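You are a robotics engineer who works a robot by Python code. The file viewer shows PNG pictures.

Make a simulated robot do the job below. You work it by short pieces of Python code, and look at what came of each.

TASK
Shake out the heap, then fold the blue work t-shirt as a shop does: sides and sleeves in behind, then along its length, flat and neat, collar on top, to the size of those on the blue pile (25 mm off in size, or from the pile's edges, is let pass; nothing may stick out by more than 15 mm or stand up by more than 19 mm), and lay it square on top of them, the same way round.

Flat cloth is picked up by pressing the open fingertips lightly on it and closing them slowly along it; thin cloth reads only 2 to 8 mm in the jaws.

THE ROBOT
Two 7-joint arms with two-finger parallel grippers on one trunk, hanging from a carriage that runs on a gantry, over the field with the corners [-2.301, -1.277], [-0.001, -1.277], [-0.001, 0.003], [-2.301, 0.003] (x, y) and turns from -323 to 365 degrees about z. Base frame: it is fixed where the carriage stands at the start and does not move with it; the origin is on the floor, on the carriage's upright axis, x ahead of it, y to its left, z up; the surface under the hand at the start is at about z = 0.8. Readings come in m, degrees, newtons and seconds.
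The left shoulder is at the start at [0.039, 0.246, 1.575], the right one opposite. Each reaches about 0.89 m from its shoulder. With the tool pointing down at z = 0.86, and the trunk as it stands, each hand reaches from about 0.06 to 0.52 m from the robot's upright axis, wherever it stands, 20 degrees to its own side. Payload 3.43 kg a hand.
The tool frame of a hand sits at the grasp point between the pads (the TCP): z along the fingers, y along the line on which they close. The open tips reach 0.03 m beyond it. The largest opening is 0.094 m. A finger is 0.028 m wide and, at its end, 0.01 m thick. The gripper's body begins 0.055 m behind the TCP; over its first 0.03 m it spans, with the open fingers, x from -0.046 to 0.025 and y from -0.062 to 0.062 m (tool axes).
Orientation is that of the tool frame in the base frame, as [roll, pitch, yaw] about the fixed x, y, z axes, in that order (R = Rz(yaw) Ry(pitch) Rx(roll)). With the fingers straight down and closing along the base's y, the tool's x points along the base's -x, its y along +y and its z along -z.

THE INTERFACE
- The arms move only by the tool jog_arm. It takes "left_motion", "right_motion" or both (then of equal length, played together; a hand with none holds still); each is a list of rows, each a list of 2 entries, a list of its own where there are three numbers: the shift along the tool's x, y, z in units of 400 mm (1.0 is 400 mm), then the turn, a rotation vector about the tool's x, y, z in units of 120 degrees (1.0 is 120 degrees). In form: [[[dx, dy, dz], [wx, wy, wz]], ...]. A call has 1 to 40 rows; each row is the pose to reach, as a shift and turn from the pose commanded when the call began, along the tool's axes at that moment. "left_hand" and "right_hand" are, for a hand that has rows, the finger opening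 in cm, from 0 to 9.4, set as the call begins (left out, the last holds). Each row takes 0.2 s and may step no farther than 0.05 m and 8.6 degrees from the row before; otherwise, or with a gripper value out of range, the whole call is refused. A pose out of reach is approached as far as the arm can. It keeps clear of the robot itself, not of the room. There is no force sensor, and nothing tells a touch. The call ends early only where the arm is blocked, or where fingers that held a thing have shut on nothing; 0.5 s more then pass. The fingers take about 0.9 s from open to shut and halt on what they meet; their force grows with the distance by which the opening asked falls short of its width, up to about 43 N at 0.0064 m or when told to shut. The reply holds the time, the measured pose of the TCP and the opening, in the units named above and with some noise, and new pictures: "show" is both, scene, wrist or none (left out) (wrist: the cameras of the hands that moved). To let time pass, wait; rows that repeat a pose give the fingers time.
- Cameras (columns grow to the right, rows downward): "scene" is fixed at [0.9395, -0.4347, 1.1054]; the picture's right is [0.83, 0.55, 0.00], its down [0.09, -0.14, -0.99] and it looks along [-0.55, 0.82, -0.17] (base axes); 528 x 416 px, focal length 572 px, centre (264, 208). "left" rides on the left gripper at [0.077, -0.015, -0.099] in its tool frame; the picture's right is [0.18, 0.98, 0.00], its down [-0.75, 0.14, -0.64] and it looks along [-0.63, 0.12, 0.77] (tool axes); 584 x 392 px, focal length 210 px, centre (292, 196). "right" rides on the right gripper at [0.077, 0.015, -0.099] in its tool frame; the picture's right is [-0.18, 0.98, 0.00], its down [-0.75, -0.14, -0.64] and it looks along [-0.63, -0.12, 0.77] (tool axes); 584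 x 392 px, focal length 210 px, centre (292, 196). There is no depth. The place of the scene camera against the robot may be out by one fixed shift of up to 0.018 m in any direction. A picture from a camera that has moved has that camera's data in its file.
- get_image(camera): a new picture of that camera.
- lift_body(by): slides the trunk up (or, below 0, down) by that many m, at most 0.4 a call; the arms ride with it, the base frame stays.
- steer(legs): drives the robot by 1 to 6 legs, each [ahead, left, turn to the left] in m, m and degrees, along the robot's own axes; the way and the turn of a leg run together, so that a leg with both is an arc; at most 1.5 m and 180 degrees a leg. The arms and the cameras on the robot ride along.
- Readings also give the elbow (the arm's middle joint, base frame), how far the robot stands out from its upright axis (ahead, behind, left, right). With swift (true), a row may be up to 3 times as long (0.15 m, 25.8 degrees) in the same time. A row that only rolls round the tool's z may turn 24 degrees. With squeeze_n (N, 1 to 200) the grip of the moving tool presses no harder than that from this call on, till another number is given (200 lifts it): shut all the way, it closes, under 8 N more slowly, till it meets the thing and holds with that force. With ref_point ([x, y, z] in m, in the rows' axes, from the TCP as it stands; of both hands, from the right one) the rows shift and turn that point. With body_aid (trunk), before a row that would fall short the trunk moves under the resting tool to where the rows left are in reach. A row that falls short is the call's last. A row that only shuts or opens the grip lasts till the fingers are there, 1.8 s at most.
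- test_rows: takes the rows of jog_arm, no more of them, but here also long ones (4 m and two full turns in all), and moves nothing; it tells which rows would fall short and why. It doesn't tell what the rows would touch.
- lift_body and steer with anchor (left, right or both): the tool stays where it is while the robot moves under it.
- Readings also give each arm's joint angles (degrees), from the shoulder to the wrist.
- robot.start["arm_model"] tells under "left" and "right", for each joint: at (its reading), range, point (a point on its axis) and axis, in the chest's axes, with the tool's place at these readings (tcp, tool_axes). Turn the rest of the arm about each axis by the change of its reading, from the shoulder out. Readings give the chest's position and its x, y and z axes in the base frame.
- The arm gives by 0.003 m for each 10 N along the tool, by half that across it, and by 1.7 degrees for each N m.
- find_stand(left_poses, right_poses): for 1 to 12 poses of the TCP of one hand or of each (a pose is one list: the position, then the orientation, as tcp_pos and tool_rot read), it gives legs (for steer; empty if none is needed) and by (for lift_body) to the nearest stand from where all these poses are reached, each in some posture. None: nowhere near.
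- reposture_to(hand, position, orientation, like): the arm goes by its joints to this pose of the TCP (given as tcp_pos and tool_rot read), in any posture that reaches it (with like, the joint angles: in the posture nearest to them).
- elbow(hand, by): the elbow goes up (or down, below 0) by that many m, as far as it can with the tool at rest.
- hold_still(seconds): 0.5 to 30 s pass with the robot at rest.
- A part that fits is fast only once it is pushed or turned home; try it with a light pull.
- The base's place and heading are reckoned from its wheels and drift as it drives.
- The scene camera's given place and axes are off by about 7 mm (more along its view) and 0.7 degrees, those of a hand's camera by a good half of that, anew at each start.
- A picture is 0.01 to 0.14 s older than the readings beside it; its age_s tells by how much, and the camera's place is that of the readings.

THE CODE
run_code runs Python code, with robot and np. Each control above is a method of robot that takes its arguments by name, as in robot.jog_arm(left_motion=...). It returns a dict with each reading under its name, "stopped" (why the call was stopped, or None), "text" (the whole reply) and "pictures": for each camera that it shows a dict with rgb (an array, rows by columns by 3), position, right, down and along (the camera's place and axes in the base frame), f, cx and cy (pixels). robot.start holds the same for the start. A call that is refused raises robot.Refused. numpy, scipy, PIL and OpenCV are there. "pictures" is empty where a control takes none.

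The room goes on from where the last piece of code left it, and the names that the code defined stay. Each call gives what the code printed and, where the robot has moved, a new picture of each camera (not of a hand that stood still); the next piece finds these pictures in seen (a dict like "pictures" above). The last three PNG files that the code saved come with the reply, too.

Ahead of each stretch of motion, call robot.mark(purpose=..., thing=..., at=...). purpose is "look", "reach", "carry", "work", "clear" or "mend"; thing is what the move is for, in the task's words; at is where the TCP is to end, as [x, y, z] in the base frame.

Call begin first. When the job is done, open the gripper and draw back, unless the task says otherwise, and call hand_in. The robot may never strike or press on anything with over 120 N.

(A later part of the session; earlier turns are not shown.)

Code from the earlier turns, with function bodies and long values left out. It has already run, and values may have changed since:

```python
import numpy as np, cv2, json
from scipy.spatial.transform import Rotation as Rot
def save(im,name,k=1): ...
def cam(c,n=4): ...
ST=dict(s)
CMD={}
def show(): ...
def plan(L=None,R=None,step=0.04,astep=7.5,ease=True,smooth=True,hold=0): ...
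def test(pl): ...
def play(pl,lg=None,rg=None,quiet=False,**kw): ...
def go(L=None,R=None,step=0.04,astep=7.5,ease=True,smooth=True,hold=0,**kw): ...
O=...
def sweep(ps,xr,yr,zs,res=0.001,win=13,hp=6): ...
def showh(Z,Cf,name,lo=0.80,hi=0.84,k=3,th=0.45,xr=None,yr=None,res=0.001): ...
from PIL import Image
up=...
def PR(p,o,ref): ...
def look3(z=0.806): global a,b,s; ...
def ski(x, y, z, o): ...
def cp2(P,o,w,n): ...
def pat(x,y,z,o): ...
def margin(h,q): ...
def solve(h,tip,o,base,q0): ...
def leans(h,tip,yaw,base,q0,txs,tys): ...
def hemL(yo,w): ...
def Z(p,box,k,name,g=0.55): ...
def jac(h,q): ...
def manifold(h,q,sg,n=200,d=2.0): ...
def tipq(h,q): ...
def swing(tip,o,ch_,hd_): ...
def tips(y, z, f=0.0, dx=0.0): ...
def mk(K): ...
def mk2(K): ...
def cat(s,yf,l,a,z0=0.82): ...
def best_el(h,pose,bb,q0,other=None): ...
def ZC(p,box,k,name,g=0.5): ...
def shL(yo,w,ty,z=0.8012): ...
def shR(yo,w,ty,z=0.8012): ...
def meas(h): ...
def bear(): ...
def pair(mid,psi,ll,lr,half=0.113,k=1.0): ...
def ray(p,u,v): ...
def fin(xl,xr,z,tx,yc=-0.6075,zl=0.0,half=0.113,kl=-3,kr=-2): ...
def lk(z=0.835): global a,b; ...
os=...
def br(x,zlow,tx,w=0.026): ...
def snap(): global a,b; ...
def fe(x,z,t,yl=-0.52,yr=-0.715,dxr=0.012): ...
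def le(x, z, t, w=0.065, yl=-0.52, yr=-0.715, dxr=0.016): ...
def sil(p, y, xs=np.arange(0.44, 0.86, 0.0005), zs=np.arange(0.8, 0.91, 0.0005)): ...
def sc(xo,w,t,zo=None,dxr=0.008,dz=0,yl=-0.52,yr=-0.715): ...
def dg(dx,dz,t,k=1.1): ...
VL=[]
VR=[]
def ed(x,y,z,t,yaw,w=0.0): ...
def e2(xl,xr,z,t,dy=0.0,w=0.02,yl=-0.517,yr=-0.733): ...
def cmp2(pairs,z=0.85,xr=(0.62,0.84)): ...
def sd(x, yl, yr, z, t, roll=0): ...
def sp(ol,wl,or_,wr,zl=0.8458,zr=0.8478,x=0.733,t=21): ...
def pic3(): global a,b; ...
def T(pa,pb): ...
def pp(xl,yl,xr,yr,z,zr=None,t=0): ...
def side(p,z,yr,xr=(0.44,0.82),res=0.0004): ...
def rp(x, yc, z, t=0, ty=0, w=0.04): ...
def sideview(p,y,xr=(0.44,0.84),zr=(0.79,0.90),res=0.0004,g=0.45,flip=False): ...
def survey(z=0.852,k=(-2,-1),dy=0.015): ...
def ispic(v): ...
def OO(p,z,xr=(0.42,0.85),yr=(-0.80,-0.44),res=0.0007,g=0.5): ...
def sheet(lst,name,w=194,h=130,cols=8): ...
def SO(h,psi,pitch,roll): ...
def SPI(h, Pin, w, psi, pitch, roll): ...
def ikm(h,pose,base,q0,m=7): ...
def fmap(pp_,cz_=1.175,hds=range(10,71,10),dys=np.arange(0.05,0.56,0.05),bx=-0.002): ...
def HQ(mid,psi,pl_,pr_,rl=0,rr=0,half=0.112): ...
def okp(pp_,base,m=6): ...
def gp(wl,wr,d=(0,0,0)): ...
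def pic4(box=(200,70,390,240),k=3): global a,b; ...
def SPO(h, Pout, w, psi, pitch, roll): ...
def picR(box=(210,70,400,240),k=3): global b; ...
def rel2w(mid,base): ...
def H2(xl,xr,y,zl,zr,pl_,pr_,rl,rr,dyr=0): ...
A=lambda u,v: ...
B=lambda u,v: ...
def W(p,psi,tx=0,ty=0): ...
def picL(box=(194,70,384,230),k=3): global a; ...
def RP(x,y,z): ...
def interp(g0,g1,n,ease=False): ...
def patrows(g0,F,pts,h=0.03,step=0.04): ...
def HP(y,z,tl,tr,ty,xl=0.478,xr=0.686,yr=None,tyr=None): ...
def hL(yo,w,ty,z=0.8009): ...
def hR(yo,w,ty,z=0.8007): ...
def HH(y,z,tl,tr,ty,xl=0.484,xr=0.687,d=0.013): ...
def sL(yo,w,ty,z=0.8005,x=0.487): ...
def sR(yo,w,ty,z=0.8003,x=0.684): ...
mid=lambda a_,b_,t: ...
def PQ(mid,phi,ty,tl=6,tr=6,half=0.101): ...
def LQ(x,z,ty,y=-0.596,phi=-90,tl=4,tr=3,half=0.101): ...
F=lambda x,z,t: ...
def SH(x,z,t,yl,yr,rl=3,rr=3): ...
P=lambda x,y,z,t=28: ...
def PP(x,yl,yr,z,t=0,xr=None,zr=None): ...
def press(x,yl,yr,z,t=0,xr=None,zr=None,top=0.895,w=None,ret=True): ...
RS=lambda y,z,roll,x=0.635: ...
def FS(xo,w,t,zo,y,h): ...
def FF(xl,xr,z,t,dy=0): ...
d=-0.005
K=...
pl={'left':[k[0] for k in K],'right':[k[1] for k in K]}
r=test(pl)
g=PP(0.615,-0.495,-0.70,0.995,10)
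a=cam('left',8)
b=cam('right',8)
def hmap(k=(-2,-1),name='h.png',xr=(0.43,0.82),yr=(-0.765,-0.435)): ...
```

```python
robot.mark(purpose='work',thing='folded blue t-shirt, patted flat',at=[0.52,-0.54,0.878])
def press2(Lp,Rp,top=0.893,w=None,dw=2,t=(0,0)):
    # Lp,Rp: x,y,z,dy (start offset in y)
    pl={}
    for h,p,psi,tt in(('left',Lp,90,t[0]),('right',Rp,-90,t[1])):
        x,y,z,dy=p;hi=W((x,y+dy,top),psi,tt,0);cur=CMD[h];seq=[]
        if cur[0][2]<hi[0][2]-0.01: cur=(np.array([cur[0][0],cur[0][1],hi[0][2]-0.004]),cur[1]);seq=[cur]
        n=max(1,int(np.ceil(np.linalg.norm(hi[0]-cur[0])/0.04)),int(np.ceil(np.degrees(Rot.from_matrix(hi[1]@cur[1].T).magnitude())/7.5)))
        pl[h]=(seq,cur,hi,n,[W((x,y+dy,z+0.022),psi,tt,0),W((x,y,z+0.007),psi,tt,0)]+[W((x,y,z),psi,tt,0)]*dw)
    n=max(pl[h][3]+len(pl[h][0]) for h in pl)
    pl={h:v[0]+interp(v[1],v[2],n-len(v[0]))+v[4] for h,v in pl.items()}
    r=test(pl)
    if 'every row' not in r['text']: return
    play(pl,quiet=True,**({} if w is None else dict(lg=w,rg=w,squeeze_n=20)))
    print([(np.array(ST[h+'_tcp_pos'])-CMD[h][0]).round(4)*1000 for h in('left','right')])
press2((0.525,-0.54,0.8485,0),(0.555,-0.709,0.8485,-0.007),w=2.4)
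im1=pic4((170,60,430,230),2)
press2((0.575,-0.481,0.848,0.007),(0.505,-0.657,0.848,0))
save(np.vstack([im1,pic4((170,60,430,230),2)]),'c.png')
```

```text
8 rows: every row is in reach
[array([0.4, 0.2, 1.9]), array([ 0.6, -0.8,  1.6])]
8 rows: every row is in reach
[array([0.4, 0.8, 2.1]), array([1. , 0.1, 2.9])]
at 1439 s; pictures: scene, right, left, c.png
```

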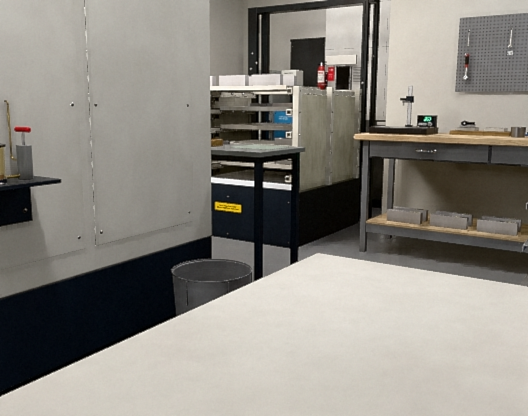

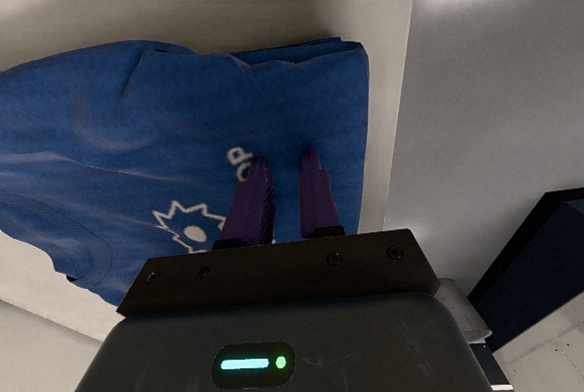

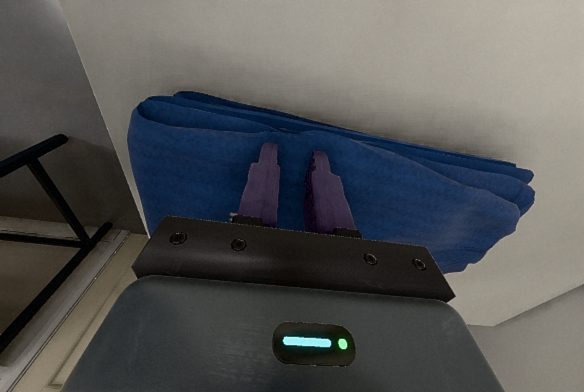

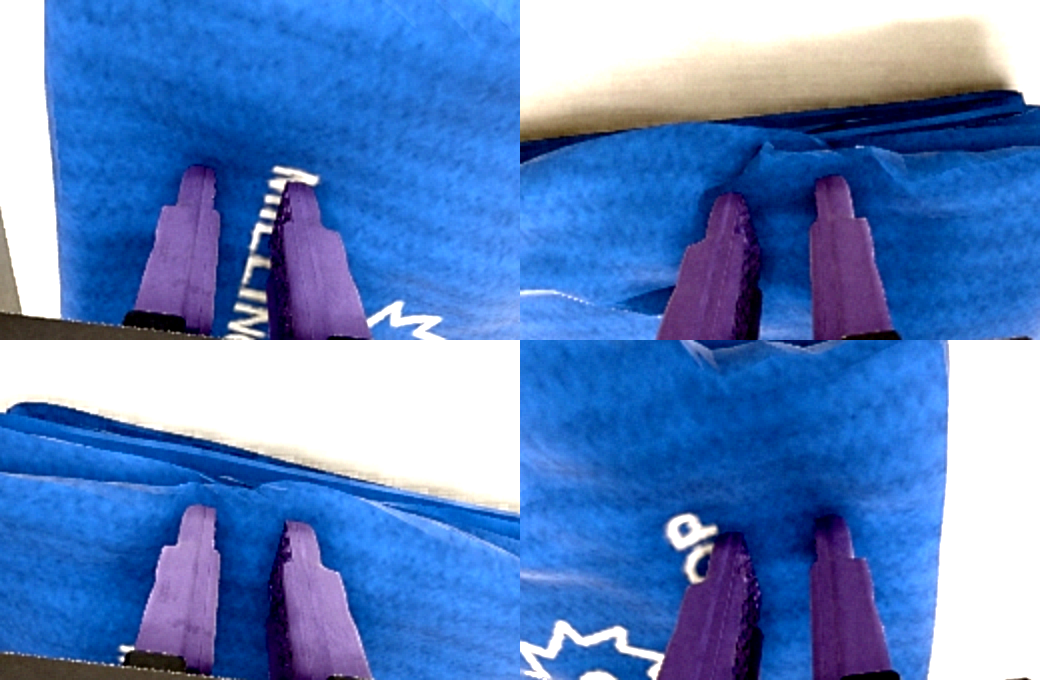

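```python
press2((0.695,-0.487,0.8535,0.005),(0.612,-0.683,0.848,0),t=(12,0))
robot.mark(purpose='clear',thing='folded blue t-shirt',at=[0.52,-0.495,1.03])
g=PP(0.635,-0.495,-0.70,0.995,12)
go(L=[up(CMD['left'],(0,0,0.04)),g[0]],R=[up(CMD['right'],(0,0,0.04)),g[1]],step=0.04,lg=0,rg=0,quiet=True,hold=1)
a=cam('left',8);b=cam('right',8);VL.append(a);VR.append(b)
O(b,'a.png',xr=(0.43,0.82),yr=(-0.78,-0.58),res=0.0004,z=0.85)
O(a,'b.png',xr=(0.43,0.82),yr=(-0.62,-0.42),res=0.0004,z=0.85)
save(np.hstack([np.array(Image.open('b.png')),np.array(Image.open('a.png'))]),'a.png');os.remove('b.png')
g=PP(0.51,-0.495,-0.70,1.0,8)
go(L=[g[0]],R=[g[1]],step=0.04,quiet=True)
a=cam('left',8);b=cam('right',8);VL.append(a);VR.append(b)
H=hmap()
```

```text
8 rows: every row is in reach
[array([-0.6,  0.8, -0.1]), array([-0.3, -0.6,  0.9])]
at 1444 s; pictures: scene, right, left, a.png, h.png
```

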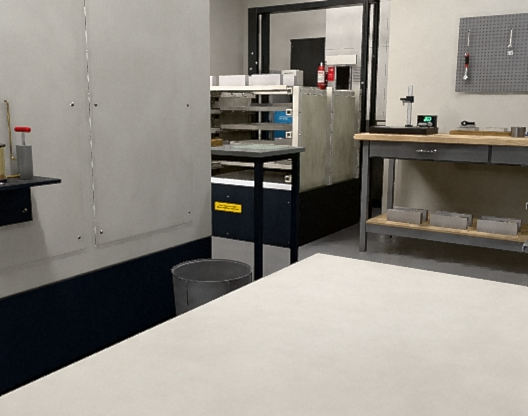

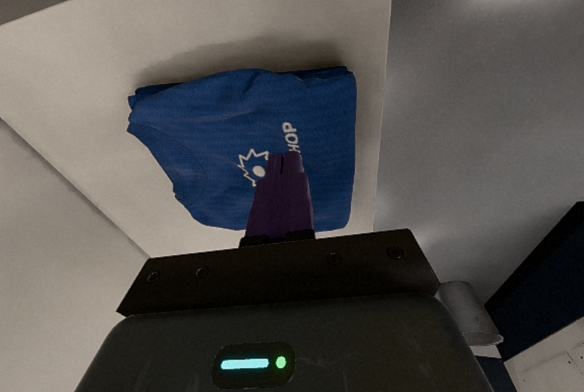

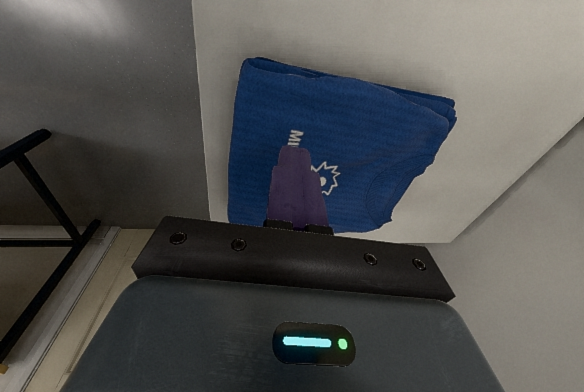

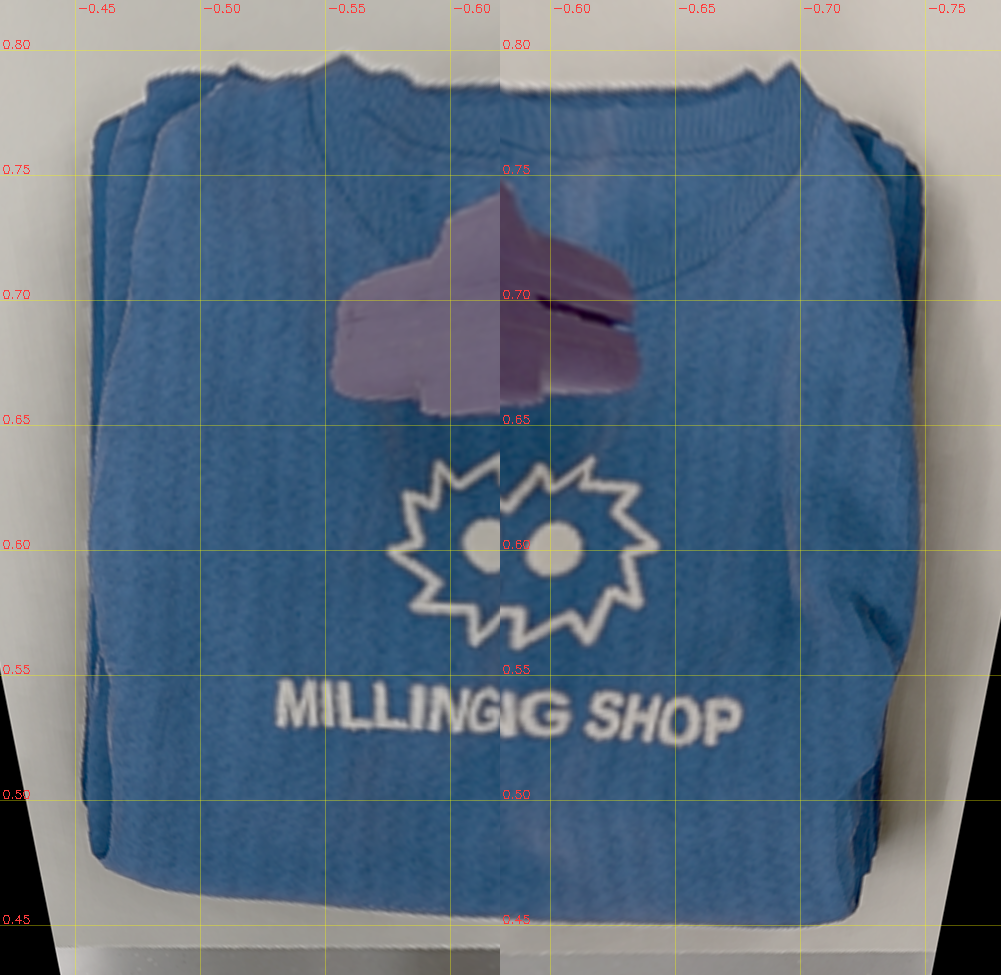

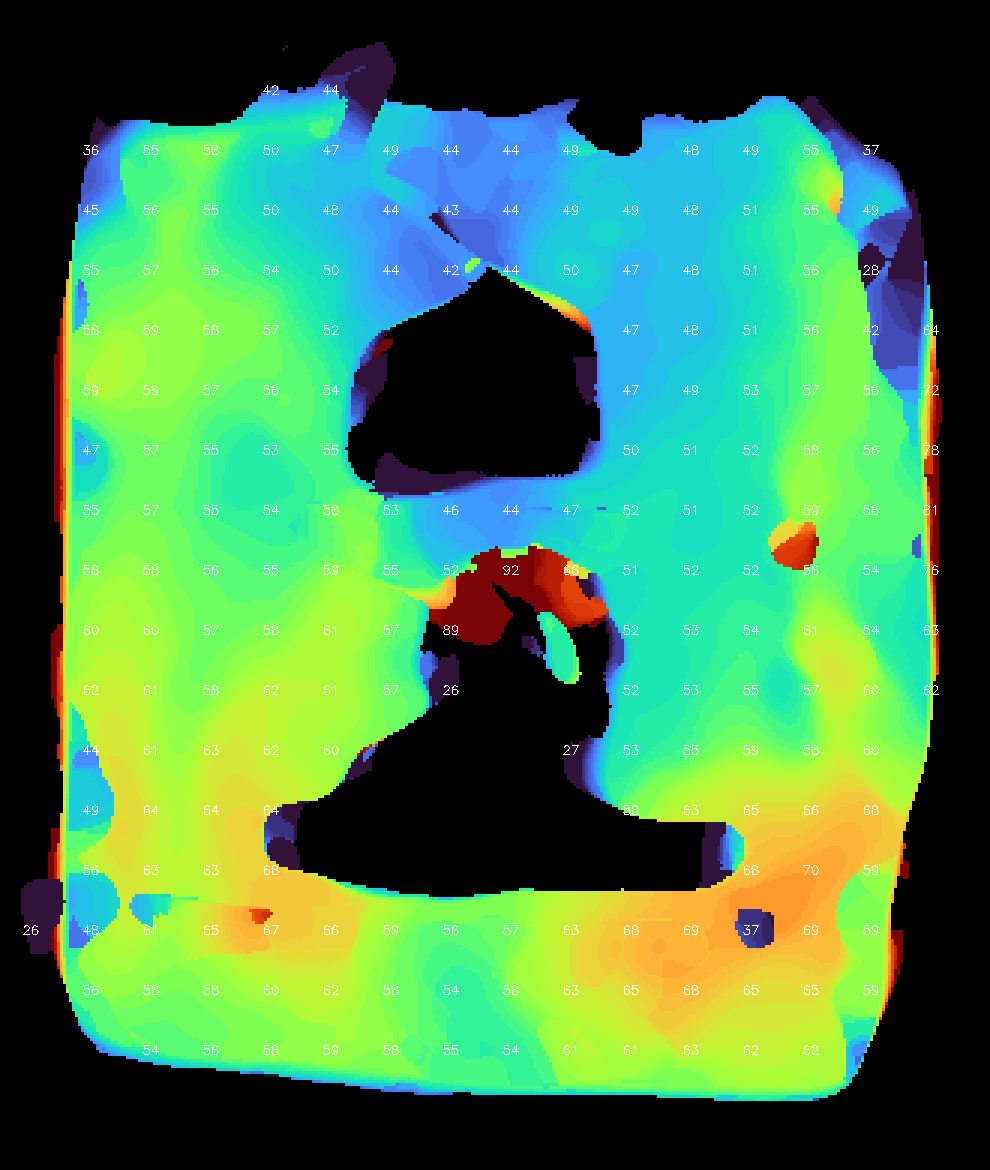

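```python
import inspect
from PIL import Image
ims=[]
for c in ('scene','left','right'):
    r=robot.get_image(camera=c)
    p=r['pictures'][c]
    im=Image.fromarray(p['rgb'])
    im=im.resize((im.width*2,im.height*2),Image.LANCZOS)
    im.save(f'/tmp/now_{c}.png')
print(r['text'][:1500])
```

```text
taken
at 1444 s; pictures: now_scene.png, now_left.png, now_right.png
```

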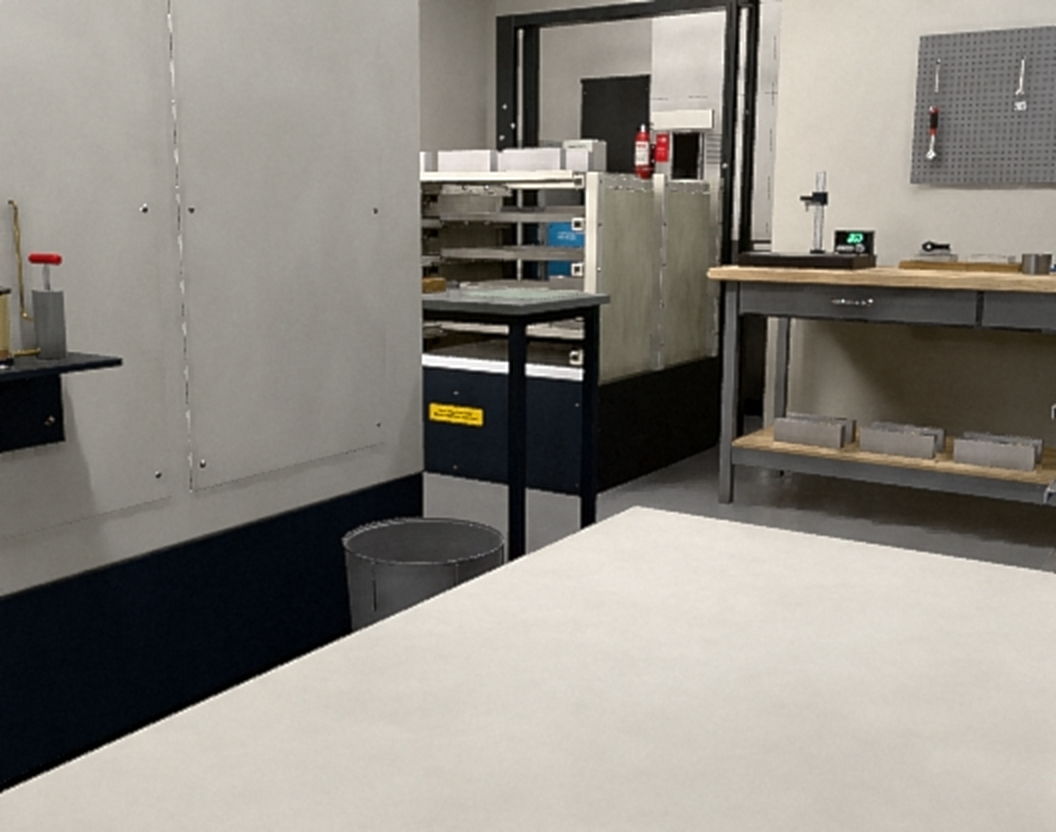

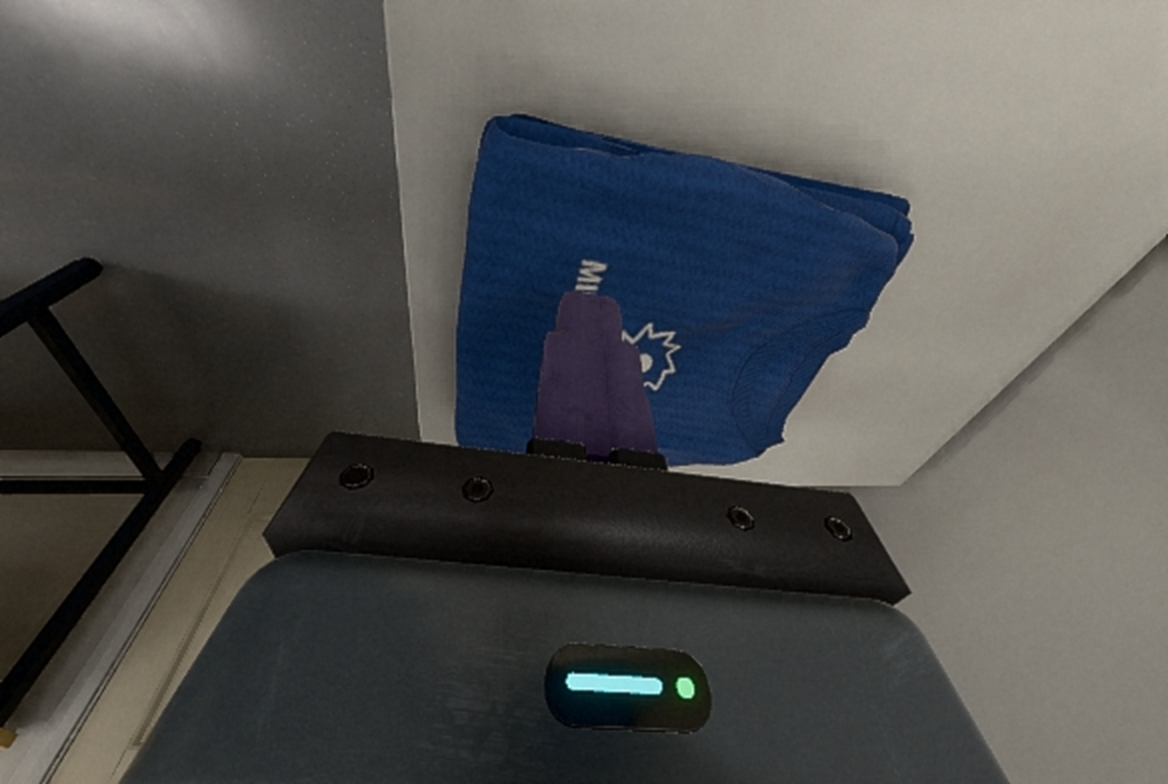

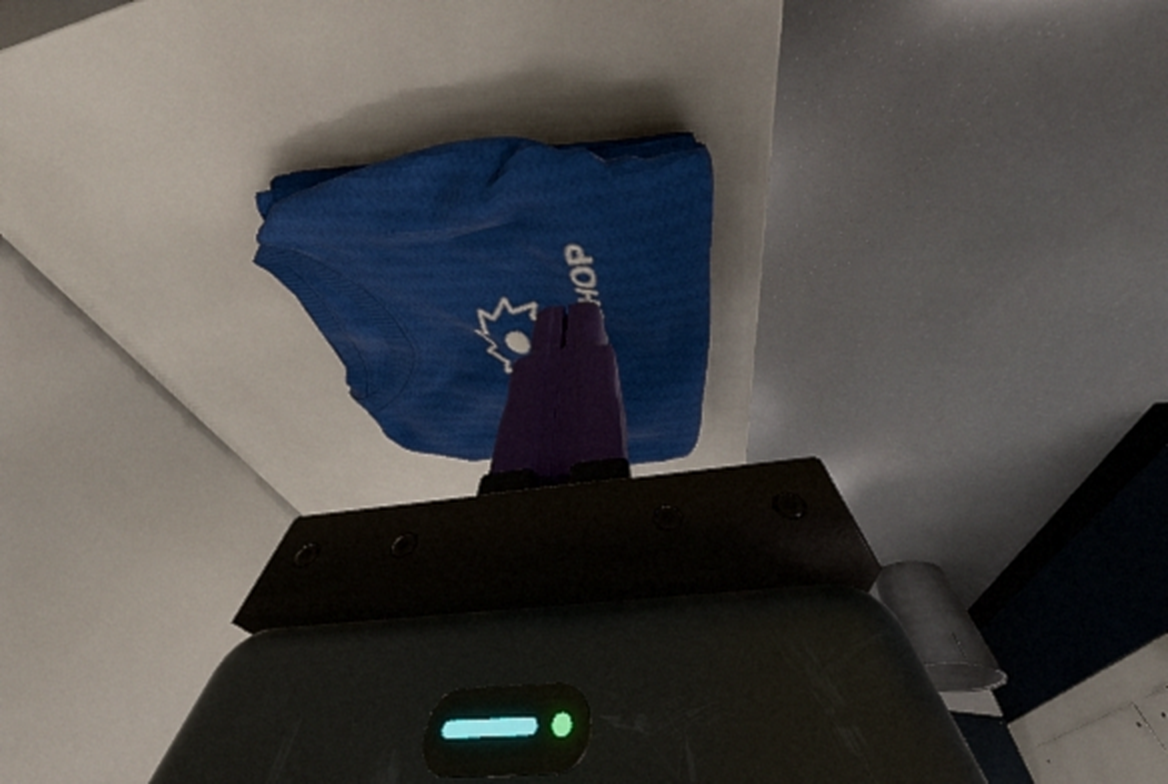

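```python
Zc,Cc,Z1,C1,Z2,C2=hmap()
print(Zc.shape, len(VL), len(VR))
```

```text
(390, 330) 55 55
at 1444 s; pictures: h.png
```

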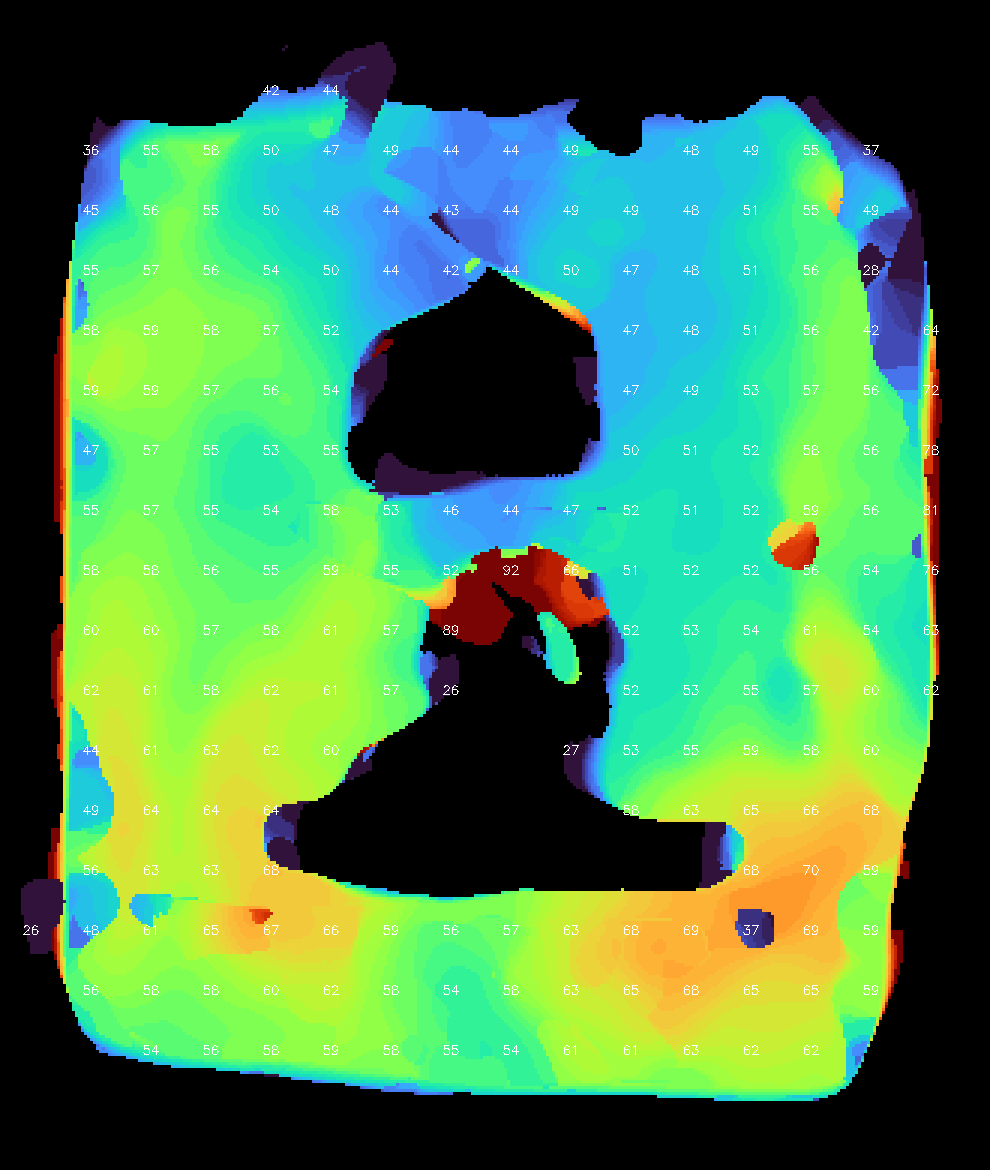

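```python
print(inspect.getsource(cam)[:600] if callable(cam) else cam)
robot.mark(purpose='work',thing='blue work t-shirt',at=[0.523,-0.693,0.874])
press2((0.52,-0.526,0.844,0),(0.523,-0.693,0.844,0),w=2.4,dw=6)
show() if callable(show) else None
```

```text
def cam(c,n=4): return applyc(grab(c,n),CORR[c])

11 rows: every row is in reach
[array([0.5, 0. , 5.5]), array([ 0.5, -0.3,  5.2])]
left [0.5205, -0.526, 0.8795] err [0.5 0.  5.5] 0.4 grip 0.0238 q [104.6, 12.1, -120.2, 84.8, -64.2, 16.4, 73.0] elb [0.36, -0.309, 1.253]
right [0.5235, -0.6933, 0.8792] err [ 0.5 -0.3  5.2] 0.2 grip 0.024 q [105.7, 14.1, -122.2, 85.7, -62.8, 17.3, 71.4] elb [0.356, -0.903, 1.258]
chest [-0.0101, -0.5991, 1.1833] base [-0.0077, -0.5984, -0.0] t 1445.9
at 1446 s; pictures: scene, right, left
```

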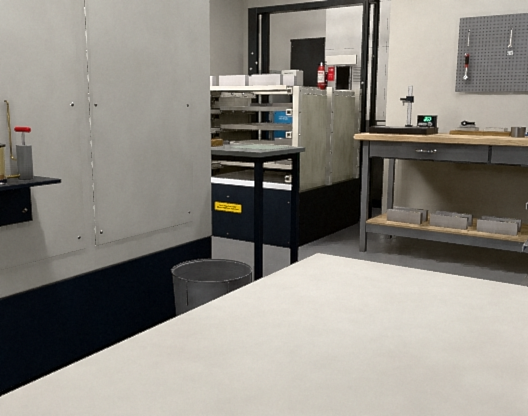

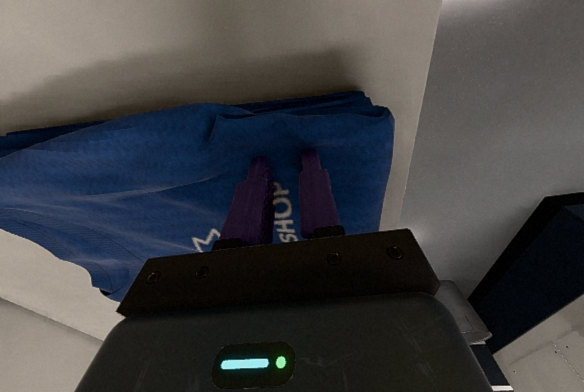

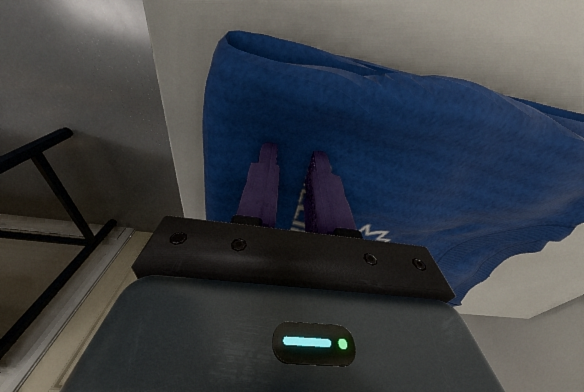

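```python
robot.mark(purpose='work',thing='blue work t-shirt',at=[0.497,-0.66,0.874])
press2((0.54,-0.48,0.895,0),(0.497,-0.66,0.844,0),top=0.893,dw=5)
robot.mark(purpose='clear',thing='blue work t-shirt',at=[0.635,-0.70,1.025])
l1,r1=PP(0.635,-0.495,-0.70,0.995,12)
go(L=[W((0.545,-0.48,0.93),90,0,0),l1],R=[W((0.50,-0.662,0.90),-90,0,0),r1])
VL.append(cam('left'));VR.append(cam('right'))
```

```text
10 rows: every row is in reach
[array([-0.1,  0.3, -0.5]), array([ 0.3, -0.3,  5.5])]
left [0.6281, -0.4945, 1.0229] err [-0.7  0.5 -1.4] 0.2 grip 0.024 q [117.0, 9.7, -122.9, 69.4, -66.4, 24.0, 60.6] elb [0.339, -0.322, 1.322]
right [0.628, -0.7004, 1.0236] err [-0.8 -0.4 -0.7] 0.3 grip 0.024 q [116.5, 8.9, -122.3, 68.1, -67.2, 24.4, 60.0] elb [0.339, -0.872, 1.32]
chest [-0.011, -0.5991, 1.1835] base [-0.0077, -0.5984, -0.0] t 1449.9
at 1450 s; pictures: scene, right, left
```

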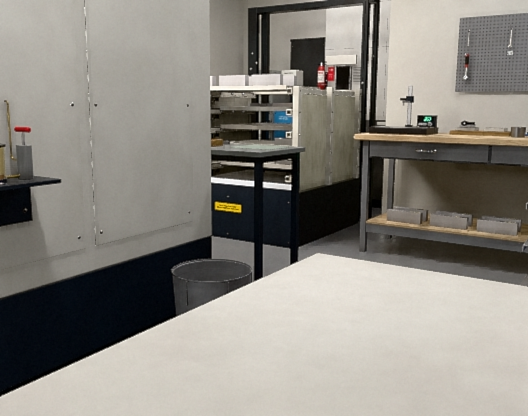

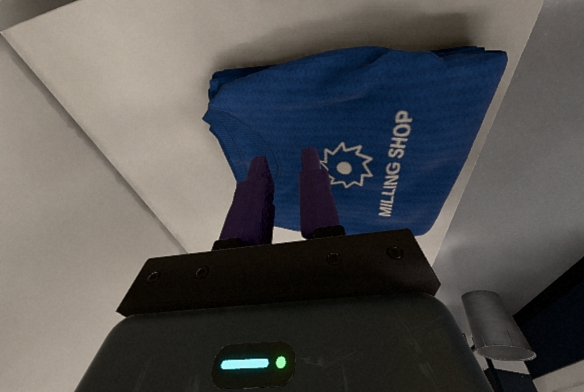

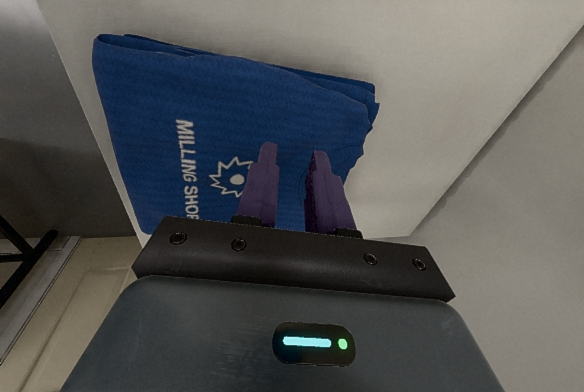

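```python
robot.mark(purpose='clear',thing='blue work t-shirt',at=[0.506,-0.70,1.03])
l1,r1=PP(0.51,-0.495,-0.70,1.0,8)
go(L=[l1],R=[r1],lg=9.0,rg=9.0)
VL.append(cam('left'));VR.append(cam('right'))
Zc,Cc,Z1,C1,Z2,C2=hmap()
```

```text
left [0.5063, -0.4945, 1.0297] err [ 0.5  0.5 -0. ] 0.2 grip 0.0902 q [122.3, 21.5, -115.1, 99.4, -71.0, 19.5, 76.4] elb [0.312, -0.2561, 1.346]
right [0.5054, -0.7006, 1.0298] err [-0.4 -0.6  0.1] 0.4 grip 0.09 q [122.6, 21.0, -115.2, 99.6, -70.3, 19.5, 76.9] elb [0.311, -0.941, 1.348]
chest [-0.0105, -0.599, 1.1832] base [-0.0077, -0.5984, -0.0] t 1451.4
at 1451 s; pictures: scene, right, left, h.png
```

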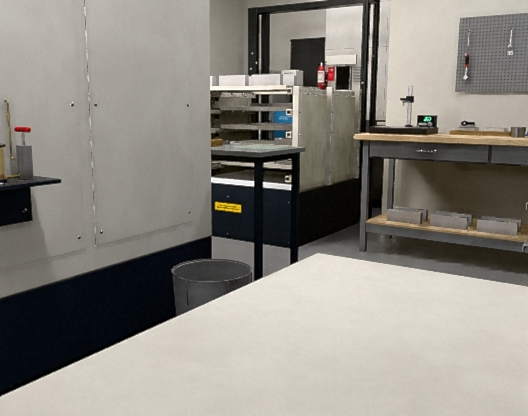

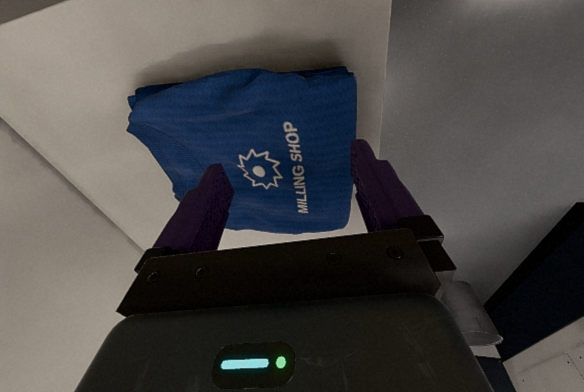

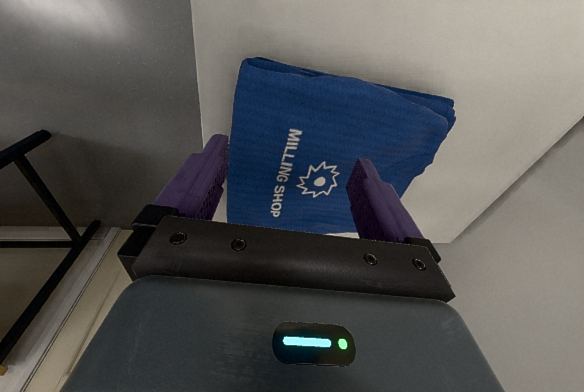

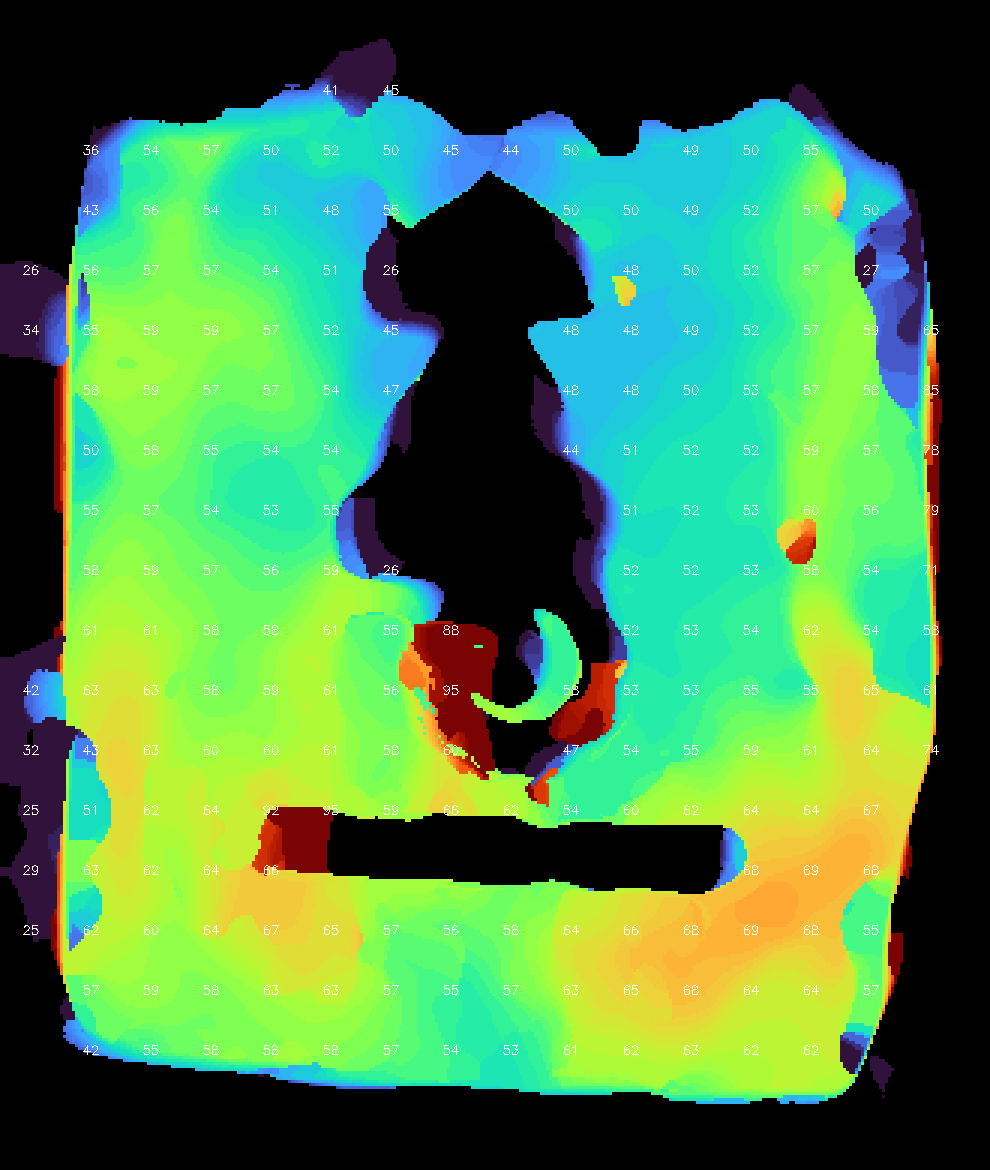

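```python
m=(Cc>0.6)&(Zc>0.84)&(Zc<0.874)
print('median',np.median(Zc[m]),'p99',np.percentile(Zc[m],99))
for c,P in (('left',VL[-1]),('right',VR[-1])):
    a=P['rgb'].astype(np.float32)
    a=np.clip(255*(a/255)**0.7*1.15,0,255).astype(np.uint8)
    box=(200,35,490,255) if c=='left' else (100,40,390,260)
    im=Image.fromarray(a).crop(box);im=im.resize((im.width*4,im.height*4),Image.LANCZOS);im.save(f'/tmp/fin_{c}.png')
```

```text
median 0.857 p99 0.869
at 1451 s; pictures: fin_left.png, fin_right.png
```

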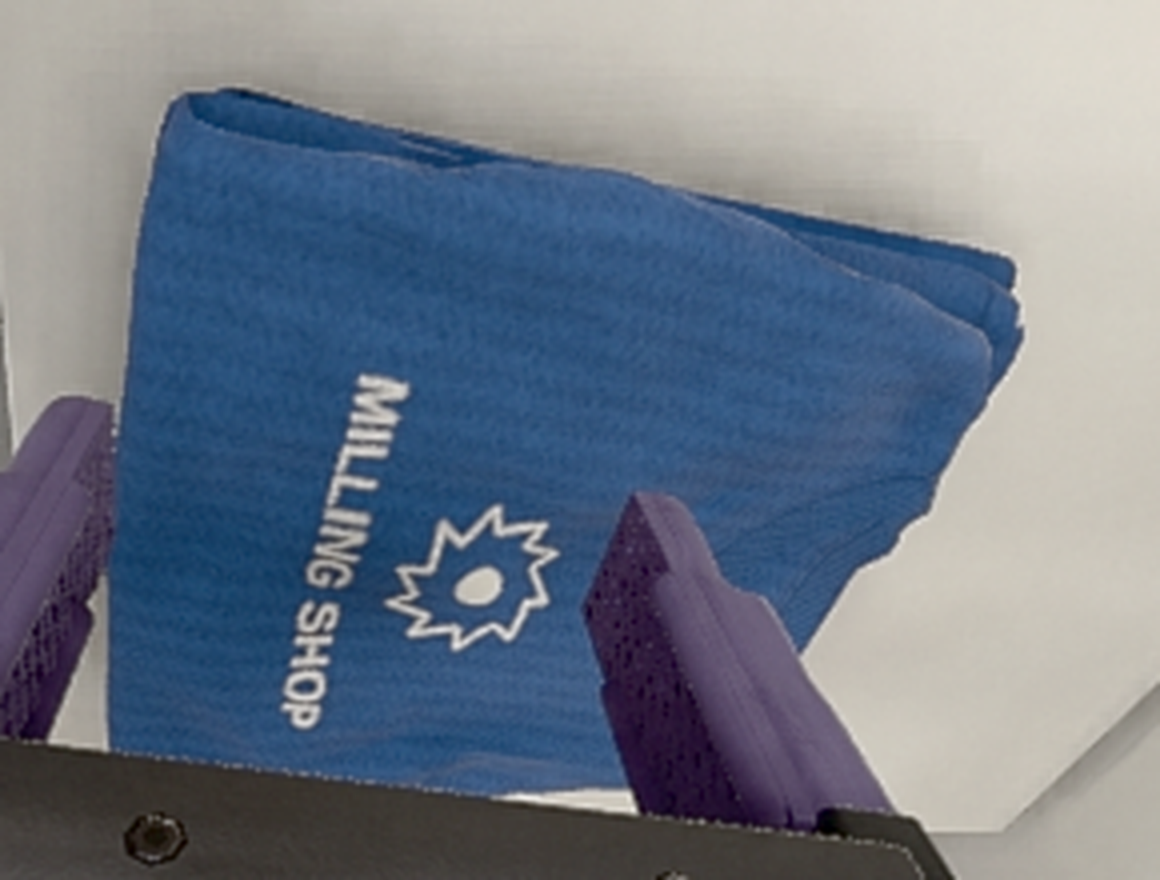

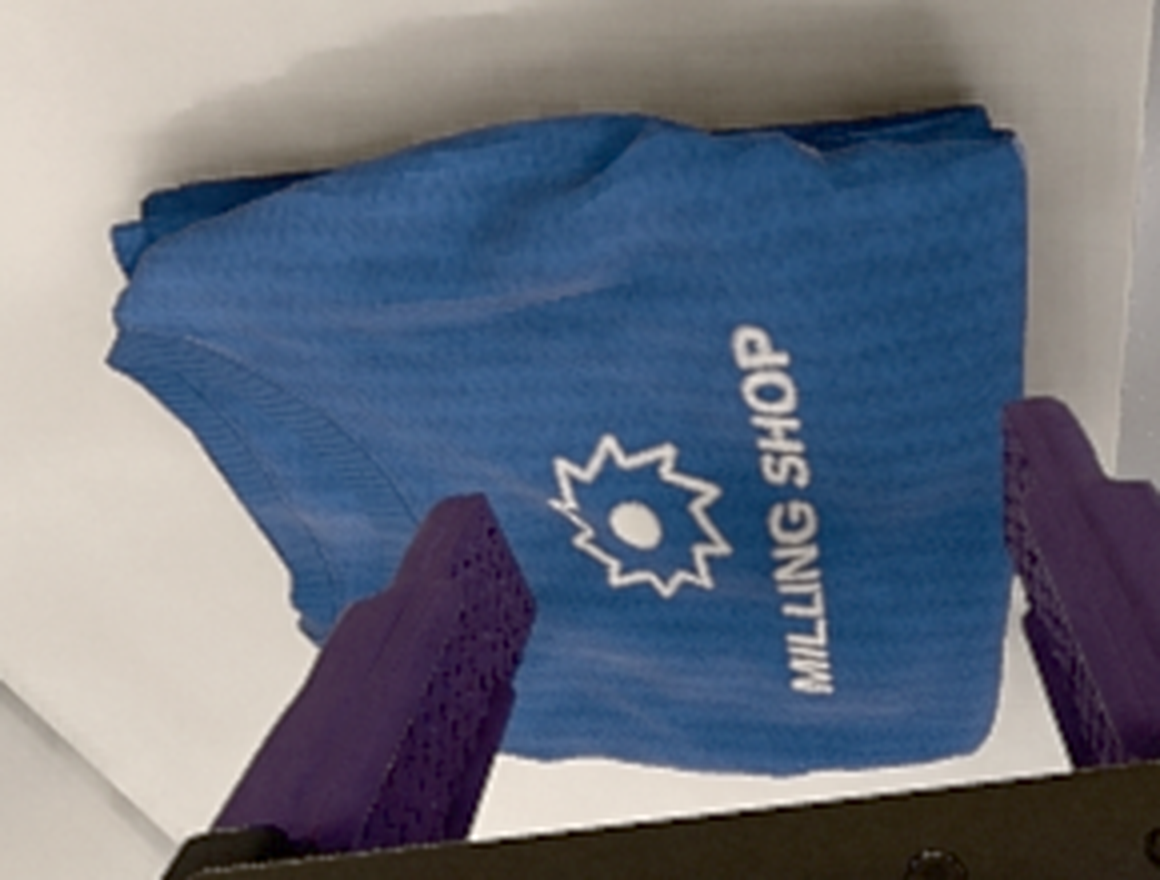

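Request:
hand_in()

```text
Handed in.
```

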